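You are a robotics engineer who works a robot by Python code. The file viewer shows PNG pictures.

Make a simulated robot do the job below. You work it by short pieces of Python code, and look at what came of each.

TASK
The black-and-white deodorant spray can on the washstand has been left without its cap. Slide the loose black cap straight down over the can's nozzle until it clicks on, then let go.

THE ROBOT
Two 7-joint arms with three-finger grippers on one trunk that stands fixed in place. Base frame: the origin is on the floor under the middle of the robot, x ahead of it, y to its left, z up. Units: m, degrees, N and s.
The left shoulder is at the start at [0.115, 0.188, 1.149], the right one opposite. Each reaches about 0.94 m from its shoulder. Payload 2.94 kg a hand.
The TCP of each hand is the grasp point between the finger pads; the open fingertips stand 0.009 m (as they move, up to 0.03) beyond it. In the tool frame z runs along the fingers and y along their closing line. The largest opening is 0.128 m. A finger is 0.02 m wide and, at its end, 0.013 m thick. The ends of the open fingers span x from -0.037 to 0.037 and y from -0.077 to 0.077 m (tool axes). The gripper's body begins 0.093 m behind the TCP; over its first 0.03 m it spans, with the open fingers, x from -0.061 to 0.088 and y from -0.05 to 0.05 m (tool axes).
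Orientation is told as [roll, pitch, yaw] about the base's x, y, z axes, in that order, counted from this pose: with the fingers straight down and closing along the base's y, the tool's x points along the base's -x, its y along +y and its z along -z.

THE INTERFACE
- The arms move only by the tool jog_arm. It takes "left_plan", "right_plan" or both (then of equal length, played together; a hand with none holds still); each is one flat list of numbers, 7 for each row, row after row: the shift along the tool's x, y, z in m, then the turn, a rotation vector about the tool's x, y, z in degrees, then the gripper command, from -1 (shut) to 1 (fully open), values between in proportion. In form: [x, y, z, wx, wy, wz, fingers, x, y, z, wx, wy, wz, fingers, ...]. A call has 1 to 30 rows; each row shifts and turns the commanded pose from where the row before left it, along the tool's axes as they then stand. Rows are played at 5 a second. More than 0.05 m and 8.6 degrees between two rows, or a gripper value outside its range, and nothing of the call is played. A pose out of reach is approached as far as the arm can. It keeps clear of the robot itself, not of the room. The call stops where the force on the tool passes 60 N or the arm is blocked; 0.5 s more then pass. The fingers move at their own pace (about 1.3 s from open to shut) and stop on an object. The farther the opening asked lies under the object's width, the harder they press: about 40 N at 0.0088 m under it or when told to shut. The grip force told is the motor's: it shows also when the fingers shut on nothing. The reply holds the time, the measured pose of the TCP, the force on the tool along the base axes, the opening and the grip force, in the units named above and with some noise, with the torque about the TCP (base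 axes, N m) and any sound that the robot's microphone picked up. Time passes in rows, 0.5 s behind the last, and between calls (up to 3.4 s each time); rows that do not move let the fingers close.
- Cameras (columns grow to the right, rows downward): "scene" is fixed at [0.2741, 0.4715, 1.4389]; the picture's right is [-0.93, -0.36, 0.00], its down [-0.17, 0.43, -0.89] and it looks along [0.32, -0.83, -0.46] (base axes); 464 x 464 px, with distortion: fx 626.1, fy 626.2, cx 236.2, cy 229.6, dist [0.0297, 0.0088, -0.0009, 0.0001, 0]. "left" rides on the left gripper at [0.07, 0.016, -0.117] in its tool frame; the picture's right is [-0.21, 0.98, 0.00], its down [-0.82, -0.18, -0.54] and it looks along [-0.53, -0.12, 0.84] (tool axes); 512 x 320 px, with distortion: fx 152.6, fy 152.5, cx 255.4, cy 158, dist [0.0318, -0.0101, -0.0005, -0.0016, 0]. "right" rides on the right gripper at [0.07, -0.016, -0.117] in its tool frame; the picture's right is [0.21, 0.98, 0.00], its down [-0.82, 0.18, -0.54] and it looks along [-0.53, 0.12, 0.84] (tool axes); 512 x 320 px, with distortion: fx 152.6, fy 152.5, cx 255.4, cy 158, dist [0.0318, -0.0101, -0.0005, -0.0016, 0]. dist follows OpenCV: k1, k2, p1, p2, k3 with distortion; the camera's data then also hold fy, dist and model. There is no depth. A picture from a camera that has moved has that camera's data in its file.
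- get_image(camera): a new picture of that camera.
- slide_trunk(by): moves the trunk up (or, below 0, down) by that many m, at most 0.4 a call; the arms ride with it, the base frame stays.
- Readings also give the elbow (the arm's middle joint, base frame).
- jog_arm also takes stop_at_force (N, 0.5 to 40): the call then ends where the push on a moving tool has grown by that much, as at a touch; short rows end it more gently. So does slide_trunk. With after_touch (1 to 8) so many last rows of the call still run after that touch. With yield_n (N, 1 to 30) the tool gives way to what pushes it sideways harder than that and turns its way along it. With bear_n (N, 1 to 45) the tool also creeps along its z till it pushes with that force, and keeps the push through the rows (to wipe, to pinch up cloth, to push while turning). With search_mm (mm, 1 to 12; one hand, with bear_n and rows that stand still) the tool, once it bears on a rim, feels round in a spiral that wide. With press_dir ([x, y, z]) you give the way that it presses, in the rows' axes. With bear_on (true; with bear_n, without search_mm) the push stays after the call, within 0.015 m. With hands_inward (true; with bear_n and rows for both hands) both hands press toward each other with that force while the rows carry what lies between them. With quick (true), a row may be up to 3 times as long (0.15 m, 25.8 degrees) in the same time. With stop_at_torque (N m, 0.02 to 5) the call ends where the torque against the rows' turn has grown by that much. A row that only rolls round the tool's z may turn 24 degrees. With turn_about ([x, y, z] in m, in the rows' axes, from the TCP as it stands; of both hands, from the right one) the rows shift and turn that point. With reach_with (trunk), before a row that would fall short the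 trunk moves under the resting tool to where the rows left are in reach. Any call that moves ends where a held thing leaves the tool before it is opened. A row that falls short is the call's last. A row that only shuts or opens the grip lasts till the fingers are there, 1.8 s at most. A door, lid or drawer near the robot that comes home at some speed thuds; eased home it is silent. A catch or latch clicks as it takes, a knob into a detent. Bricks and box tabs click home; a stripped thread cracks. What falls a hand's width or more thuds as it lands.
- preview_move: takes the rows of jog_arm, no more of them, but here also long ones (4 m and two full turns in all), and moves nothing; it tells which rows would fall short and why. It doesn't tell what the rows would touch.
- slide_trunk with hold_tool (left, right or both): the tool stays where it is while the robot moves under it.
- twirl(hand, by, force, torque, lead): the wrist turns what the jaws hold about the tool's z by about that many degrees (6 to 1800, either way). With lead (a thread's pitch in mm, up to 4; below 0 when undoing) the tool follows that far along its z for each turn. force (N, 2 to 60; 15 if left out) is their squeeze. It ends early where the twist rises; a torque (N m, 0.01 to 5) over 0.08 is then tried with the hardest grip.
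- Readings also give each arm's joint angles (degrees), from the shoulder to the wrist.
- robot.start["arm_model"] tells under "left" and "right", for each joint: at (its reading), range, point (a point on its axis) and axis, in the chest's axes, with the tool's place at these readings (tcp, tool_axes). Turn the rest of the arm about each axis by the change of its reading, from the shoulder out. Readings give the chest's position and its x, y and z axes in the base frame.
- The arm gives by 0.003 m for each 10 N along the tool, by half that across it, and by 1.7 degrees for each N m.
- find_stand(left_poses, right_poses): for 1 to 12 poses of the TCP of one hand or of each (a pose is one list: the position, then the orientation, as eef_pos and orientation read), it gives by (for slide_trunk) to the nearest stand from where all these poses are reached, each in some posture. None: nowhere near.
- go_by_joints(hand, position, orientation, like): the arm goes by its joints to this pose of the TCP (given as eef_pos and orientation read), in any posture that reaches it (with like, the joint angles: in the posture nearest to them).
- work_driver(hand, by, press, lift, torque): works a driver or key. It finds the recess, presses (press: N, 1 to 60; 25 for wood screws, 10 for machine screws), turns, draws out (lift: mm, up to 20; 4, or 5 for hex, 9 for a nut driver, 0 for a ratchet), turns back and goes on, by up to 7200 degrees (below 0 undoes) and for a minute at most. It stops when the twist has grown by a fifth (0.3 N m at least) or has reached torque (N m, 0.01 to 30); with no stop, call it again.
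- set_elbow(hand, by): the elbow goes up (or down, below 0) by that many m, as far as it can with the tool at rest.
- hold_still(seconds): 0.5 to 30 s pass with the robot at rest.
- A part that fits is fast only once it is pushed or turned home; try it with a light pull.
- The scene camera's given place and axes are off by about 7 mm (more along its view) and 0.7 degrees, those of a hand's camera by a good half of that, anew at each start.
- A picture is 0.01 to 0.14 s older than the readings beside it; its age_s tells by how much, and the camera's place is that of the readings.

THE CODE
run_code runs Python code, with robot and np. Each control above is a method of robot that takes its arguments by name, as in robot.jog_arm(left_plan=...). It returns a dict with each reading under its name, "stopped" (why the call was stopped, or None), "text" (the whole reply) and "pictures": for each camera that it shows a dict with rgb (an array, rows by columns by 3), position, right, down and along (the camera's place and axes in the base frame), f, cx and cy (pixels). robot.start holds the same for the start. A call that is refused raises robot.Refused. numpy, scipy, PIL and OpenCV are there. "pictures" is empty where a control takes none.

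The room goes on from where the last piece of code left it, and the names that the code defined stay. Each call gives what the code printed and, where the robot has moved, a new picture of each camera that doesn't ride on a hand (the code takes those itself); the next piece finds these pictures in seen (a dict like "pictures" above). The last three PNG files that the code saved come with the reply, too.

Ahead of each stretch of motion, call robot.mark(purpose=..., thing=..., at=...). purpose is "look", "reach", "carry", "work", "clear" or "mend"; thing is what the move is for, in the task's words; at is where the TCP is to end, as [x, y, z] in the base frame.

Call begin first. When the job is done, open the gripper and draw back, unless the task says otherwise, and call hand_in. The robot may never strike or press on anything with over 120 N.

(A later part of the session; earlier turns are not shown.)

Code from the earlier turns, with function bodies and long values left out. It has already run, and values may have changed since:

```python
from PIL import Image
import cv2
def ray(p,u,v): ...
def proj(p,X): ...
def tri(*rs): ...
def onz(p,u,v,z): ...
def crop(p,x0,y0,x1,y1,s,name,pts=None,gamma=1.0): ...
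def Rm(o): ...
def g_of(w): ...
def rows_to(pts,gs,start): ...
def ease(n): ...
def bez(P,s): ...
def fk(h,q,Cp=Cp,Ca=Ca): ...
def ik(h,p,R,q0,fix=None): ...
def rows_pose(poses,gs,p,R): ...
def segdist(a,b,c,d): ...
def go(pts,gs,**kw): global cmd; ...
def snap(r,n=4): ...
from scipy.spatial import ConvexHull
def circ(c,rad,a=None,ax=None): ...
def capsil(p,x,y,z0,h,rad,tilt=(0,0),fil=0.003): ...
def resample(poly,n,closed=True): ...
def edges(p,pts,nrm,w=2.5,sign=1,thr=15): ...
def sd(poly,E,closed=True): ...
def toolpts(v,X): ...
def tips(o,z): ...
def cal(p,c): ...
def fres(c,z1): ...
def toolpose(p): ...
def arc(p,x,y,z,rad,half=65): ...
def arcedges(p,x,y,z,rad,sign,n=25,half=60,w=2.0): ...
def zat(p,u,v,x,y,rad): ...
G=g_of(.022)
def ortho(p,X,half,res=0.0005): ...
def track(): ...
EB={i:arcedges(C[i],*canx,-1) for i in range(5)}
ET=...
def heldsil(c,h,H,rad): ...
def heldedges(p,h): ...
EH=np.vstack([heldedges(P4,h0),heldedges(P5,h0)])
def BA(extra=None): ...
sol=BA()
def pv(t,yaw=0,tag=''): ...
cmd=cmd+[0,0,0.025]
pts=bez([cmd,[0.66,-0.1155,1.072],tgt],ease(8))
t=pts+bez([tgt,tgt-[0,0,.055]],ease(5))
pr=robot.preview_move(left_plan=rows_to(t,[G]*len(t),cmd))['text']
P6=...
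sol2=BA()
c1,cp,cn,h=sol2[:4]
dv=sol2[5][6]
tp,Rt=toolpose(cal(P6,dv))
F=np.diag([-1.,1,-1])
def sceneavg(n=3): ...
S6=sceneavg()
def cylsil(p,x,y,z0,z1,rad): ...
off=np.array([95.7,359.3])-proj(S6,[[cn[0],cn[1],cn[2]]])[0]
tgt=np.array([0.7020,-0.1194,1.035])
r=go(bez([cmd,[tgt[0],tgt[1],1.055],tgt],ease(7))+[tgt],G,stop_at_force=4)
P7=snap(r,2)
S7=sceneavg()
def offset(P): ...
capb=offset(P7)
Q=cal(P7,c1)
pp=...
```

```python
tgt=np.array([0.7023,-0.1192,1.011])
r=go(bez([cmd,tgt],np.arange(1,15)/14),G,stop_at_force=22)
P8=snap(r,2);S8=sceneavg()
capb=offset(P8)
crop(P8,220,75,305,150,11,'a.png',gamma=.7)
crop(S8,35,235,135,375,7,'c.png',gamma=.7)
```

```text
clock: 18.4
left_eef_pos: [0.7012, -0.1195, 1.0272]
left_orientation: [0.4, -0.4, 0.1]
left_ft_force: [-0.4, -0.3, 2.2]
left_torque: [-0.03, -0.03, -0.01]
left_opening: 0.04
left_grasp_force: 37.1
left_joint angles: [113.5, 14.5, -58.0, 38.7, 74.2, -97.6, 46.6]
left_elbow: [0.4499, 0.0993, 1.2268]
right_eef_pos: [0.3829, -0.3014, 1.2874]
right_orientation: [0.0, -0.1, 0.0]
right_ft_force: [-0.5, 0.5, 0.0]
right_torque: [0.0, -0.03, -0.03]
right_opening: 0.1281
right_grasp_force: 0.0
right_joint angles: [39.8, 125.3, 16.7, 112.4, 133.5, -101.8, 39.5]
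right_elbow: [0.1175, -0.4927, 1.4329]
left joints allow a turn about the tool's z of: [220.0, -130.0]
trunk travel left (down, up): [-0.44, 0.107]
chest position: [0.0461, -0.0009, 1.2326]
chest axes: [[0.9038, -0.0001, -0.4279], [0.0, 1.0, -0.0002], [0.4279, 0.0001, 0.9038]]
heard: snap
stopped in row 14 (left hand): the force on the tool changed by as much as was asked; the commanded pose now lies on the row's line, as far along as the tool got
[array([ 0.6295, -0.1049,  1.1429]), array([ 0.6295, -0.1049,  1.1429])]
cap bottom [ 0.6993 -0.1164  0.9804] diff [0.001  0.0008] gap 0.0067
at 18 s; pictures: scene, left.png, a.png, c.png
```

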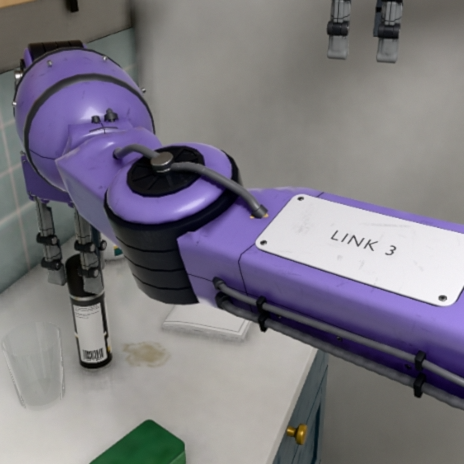

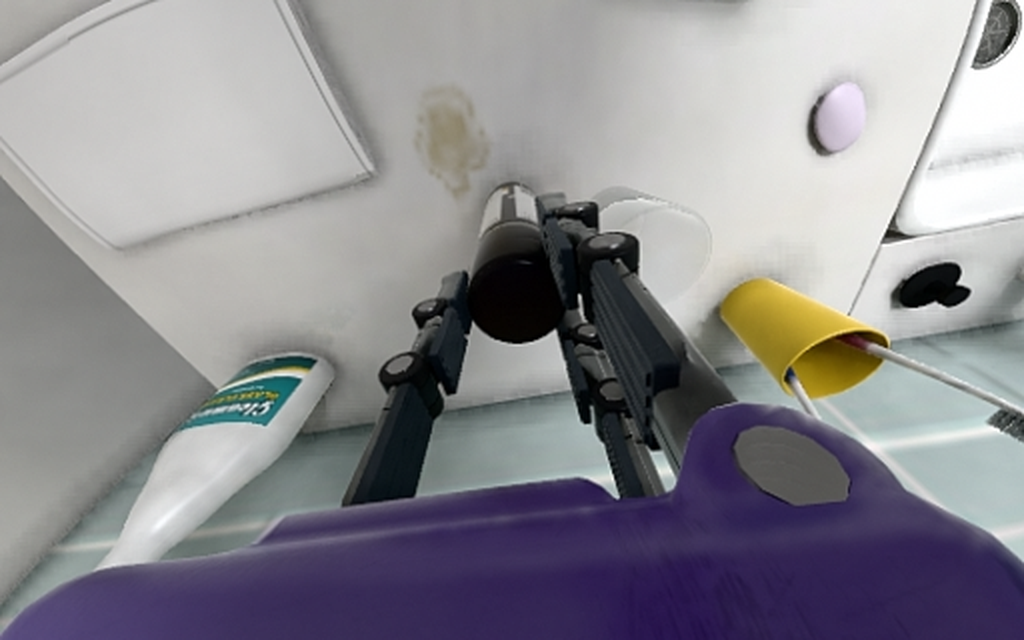

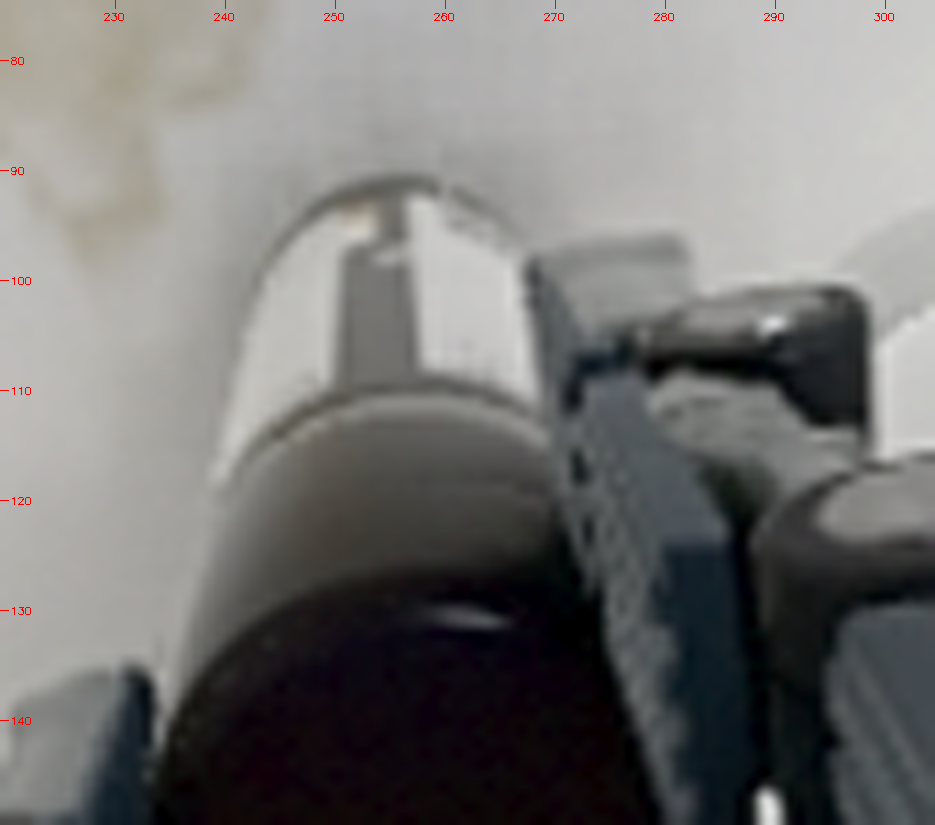

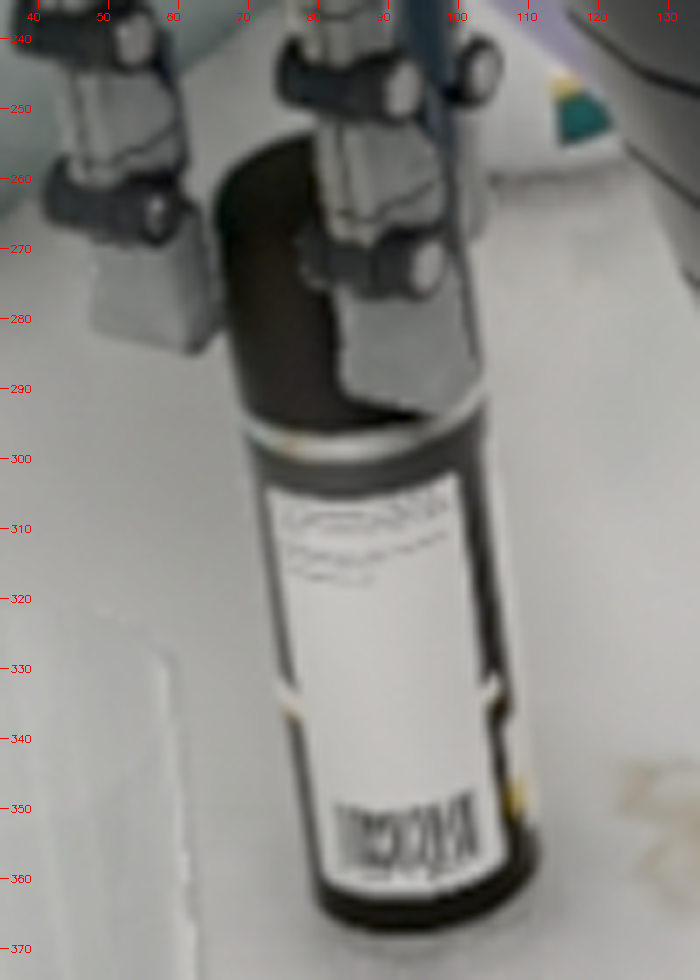

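```python
cmd=np.array([0.7023,-0.1192,1.026])
tgt=cmd+[0,0,0.008]
robot.mark(purpose='work',thing='loose black cap',at=tgt.tolist())
r=go(bez([cmd,tgt],ease(4))+[tgt]*4,G)
P9=snap(r,2);S9=sceneavg()
a=np.hstack([x['rgb'][235:378,55:125] for x in (S7,S8,S9)])
Image.fromarray(cv2.resize((255*(a/255.)**.7).astype(np.uint8),None,fx=6,fy=6,interpolation=cv2.INTER_CUBIC)).save('c.png')
def shift(A,B,box=(305,365,76,108)):
    y0,y1,x0,x1=box
    f=lambda p,m:cv2.resize(p['rgb'][y0-m:y1+m,x0-m:x1+m],None,fx=8,fy=8,interpolation=cv2.INTER_CUBIC)
    m=cv2.matchTemplate(f(B,9),f(A,0),cv2.TM_CCOEFF_NORMED);i,j=np.unravel_index(m.argmax(),m.shape);return j/8-9,i/8-9
print(shift(S7,S8),shift(S7,S9))
```

```text
clock: 20.0
left_eef_pos: [0.702, -0.1198, 1.0322]
left_orientation: [0.1, 0.1, -0.1]
left_ft_force: [-0.3, 0.2, -1.8]
left_mean force: [0.11, -0.01, -1.35]
left_torque: [0.0, -0.04, 0.02]
left_opening: 0.04
left_grasp_force: 37.0
left_joint angles: [114.0, 14.5, -57.5, 38.2, 74.5, -98.2, 46.2]
left_elbow: [0.4509, 0.0974, 1.2326]
right_eef_pos: [0.3843, -0.3024, 1.2872]
right_orientation: [0.0, -0.1, 0.0]
right_ft_force: [-0.7, -0.7, 0.1]
right_mean force: [-0.04, -0.1, -0.09]
right_torque: [0.0, -0.03, 0.0]
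right_opening: 0.1281
right_grasp_force: 0.1
right_joint angles: [39.8, 125.3, 16.7, 112.4, 133.5, -101.8, 39.5]
right_elbow: [0.1175, -0.4927, 1.4329]
left joints allow a turn about the tool's z of: [220.0, -130.0]
trunk travel left (down, up): [-0.44, 0.107]
chest position: [0.0473, 0.0001, 1.2326]
chest axes: [[0.9036, 0.0, -0.4283], [0.0, 1.0, 0.0], [0.4283, 0.0, 0.9036]]
[array([ 0.6307, -0.1039,  1.1492]), array([ 0.6307, -0.1039,  1.1492])]
(np.float64(-0.25), np.float64(-0.375)) (np.float64(-0.125), np.float64(-4.125))
at 20 s; pictures: scene, left.png, c.png
```

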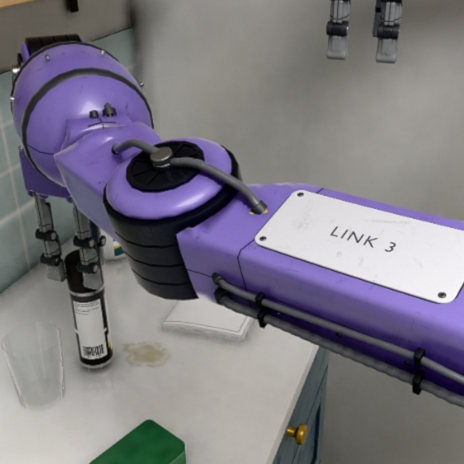

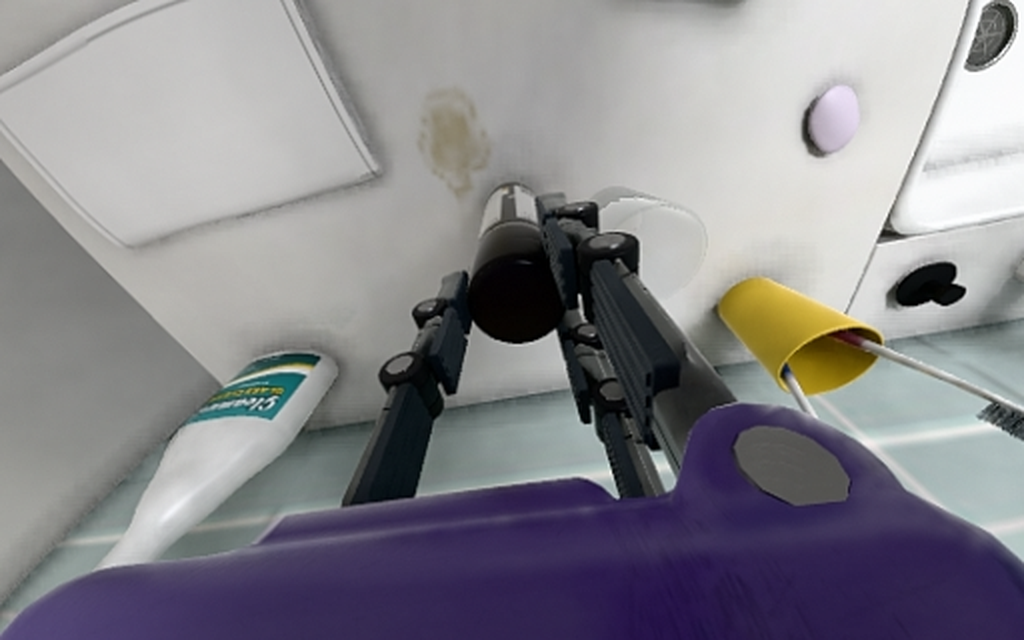

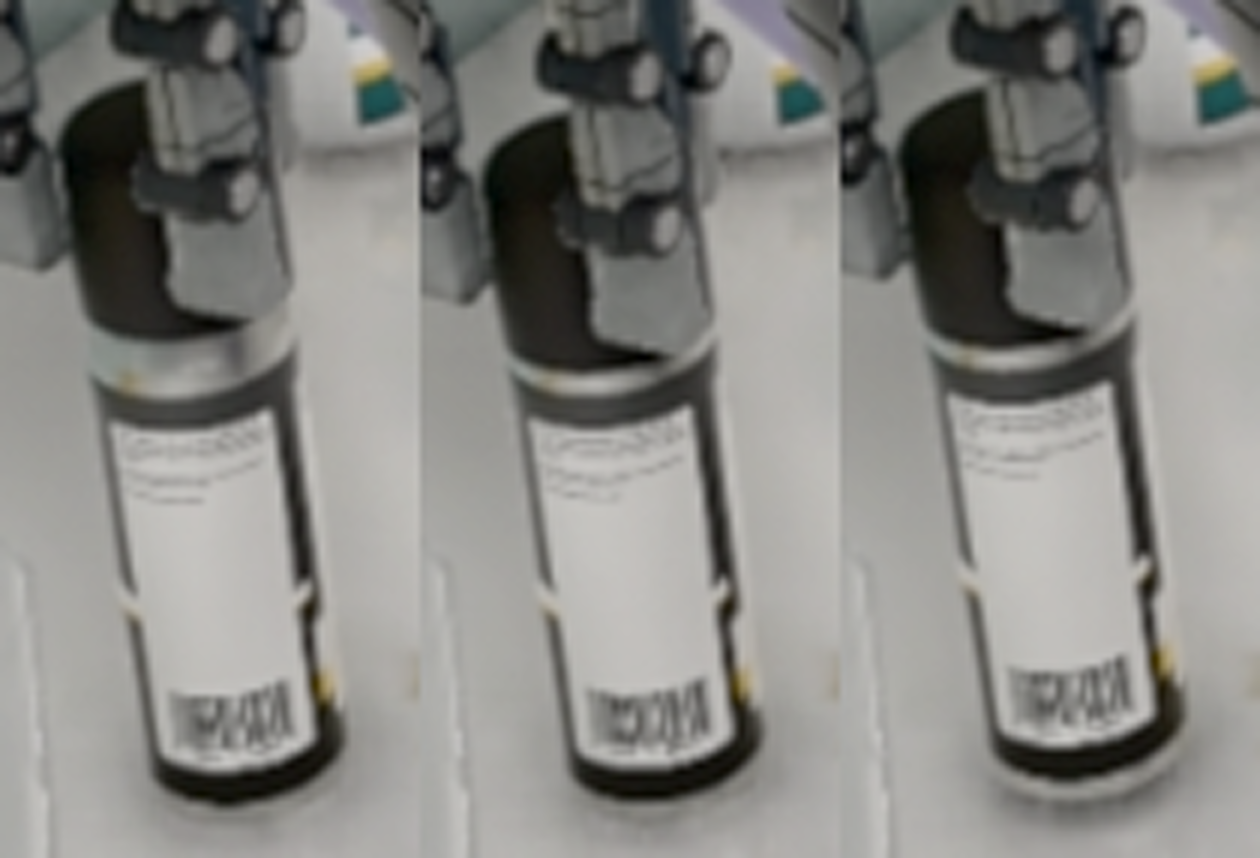

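```python
tgt=np.array([0.7023,-0.1192,1.0258])
robot.mark(purpose='carry',thing='deodorant spray can',at=tgt.tolist())
r=go(bez([cmd,tgt],ease(5))+[tgt]*2,G,stop_at_force=6)
S10=sceneavg();print(shift(S7,S10))
```

```text
clock: 21.7
left_eef_pos: [0.7001, -0.1203, 1.0272]
left_orientation: [0.2, 0.0, -0.1]
left_ft_force: [-0.6, 0.6, 3.7]
left_mean force: [-0.68, 0.22, 4.04]
left_torque: [0.0, -0.01, 0.01]
left_opening: 0.04
left_grasp_force: 37.0
left_joint angles: [113.3, 14.5, -57.5, 38.7, 74.2, -97.8, 46.5]
left_elbow: [0.4505, 0.1017, 1.2288]
right_eef_pos: [0.3839, -0.3023, 1.2871]
right_orientation: [0.0, -0.1, 0.0]
right_ft_force: [0.2, 0.5, -0.3]
right_mean force: [-0.08, -0.02, 0.03]
right_torque: [0.02, -0.03, 0.0]
right_opening: 0.1281
right_grasp_force: 0.0
right_joint angles: [39.8, 125.3, 16.7, 112.5, 133.5, -101.7, 39.5]
right_elbow: [0.1175, -0.4927, 1.4329]
left joints allow a turn about the tool's z of: [220.0, -130.0]
trunk travel left (down, up): [-0.44, 0.107]
chest position: [0.0468, 0.0002, 1.2327]
chest axes: [[0.9038, 0.0, -0.4279], [0.0, 1.0, -0.0001], [0.4279, 0.0001, 0.9038]]
(np.float64(0.875), np.float64(-0.25))
at 22 s; pictures: scene
```

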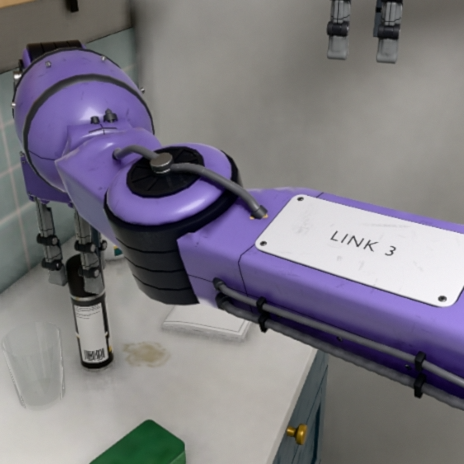

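```python
end=np.array([0.575,-0.11,1.085])
robot.mark(purpose='clear',thing='loose black cap',at=end.tolist())
s=ease(10)
path=bez([cmd,cmd+[-0.02,0.002,0.045],[0.63,-0.117,1.08],end],s)
pts=[cmd]*4+path
gs=[g_of(.045),g_of(.062),g_of(.08),g_of(.095)]+[g_of(min(.128,.095+.008*(i+1))) for i in range(10)]
pr=robot.preview_move(left_plan=rows_to(pts,gs,cmd))['text'];print(pr)
if pr.startswith('every'):
    r=go(pts,gs)
    P11=snap(r,2)
    crop(P11,225,135,315,235,9,'a.png',gamma=.7)
    R11=robot.get_image(camera='right')['pictures']['right']
    Image.fromarray(R11['rgb']).resize((1024,640),Image.LANCZOS).save('b.png')
```

```text
every row is in reach
clock: 26.0
left_eef_pos: [0.5737, -0.1106, 1.0841]
left_orientation: [0.1, -0.1, 0.2]
left_ft_force: [-0.5, 0.5, -0.1]
left_torque: [-0.02, 0.0, -0.04]
left_opening: 0.1272
left_grasp_force: 0.1
left_joint angles: [114.4, 31.2, -63.7, 81.7, 90.1, -100.9, 75.4]
left_elbow: [0.4624, 0.1996, 1.2592]
right_eef_pos: [0.3842, -0.3024, 1.2873]
right_orientation: [0.0, -0.1, 0.0]
right_ft_force: [0.0, -0.8, -0.1]
right_torque: [0.0, 0.01, 0.0]
right_opening: 0.1281
right_grasp_force: 0.1
right_joint angles: [40.0, 125.3, 16.8, 112.3, 133.6, -101.9, 39.5]
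right_elbow: [0.1157, -0.4949, 1.4352]
left joints allow a turn about the tool's z of: [240.0, -90.0]
trunk travel left (down, up): [-0.44, 0.107]
chest position: [0.0471, 0.0005, 1.2312]
chest axes: [[0.9031, 0.0, -0.4295], [0.0, 1.0, 0.0], [0.4295, 0.0, 0.9031]]
[array([ 0.5044, -0.0946,  1.2001]), array([ 0.5044, -0.0946,  1.2001])]
at 26 s; pictures: scene, left.png, a.png, b.png
```

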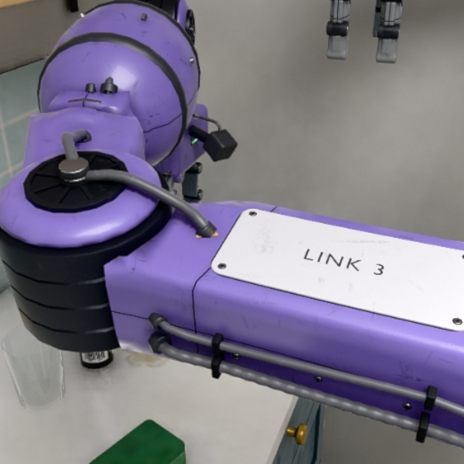

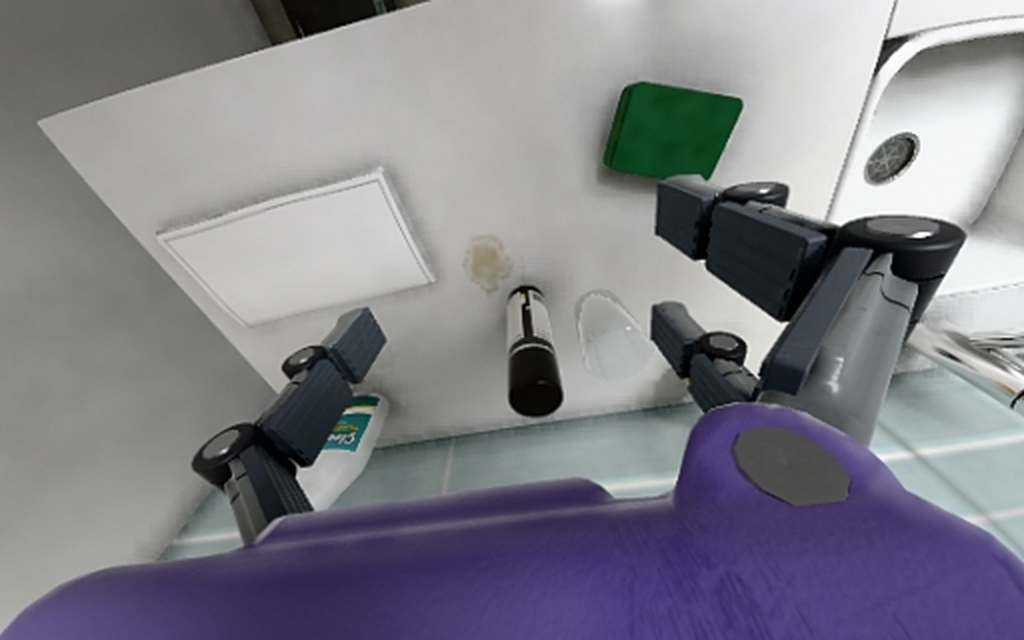

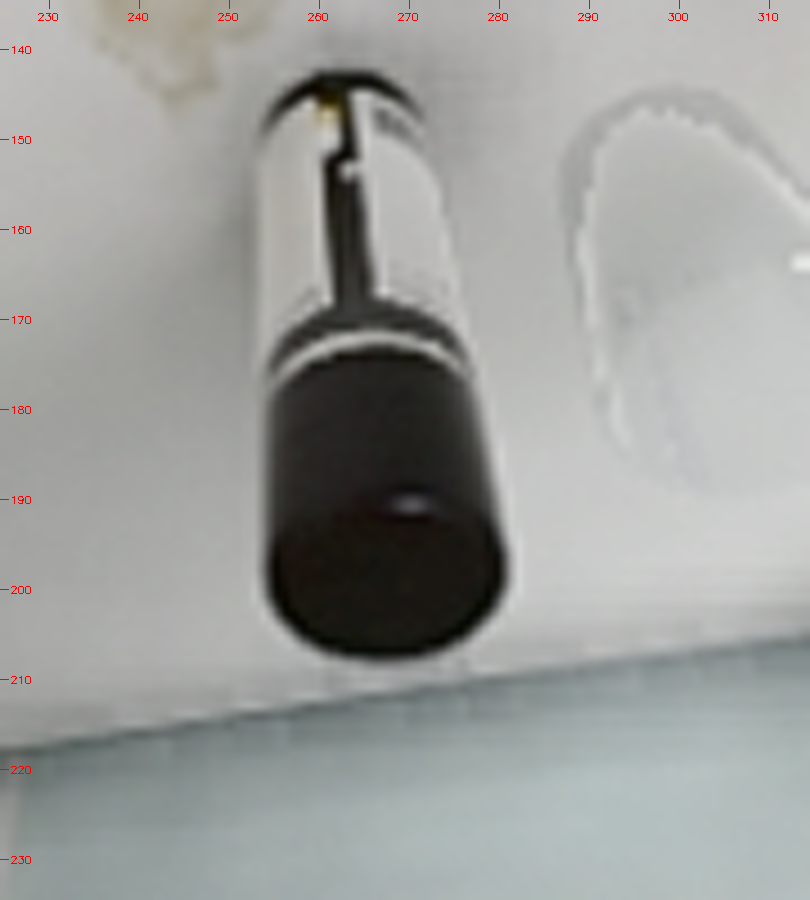

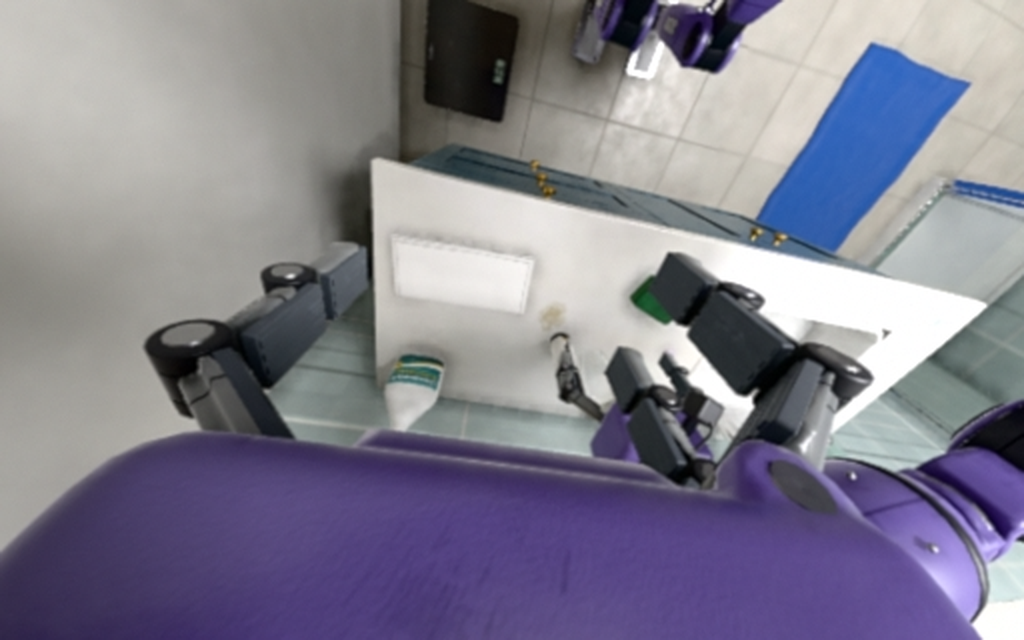

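Request:
hand_in()

```text
Handed in.
```

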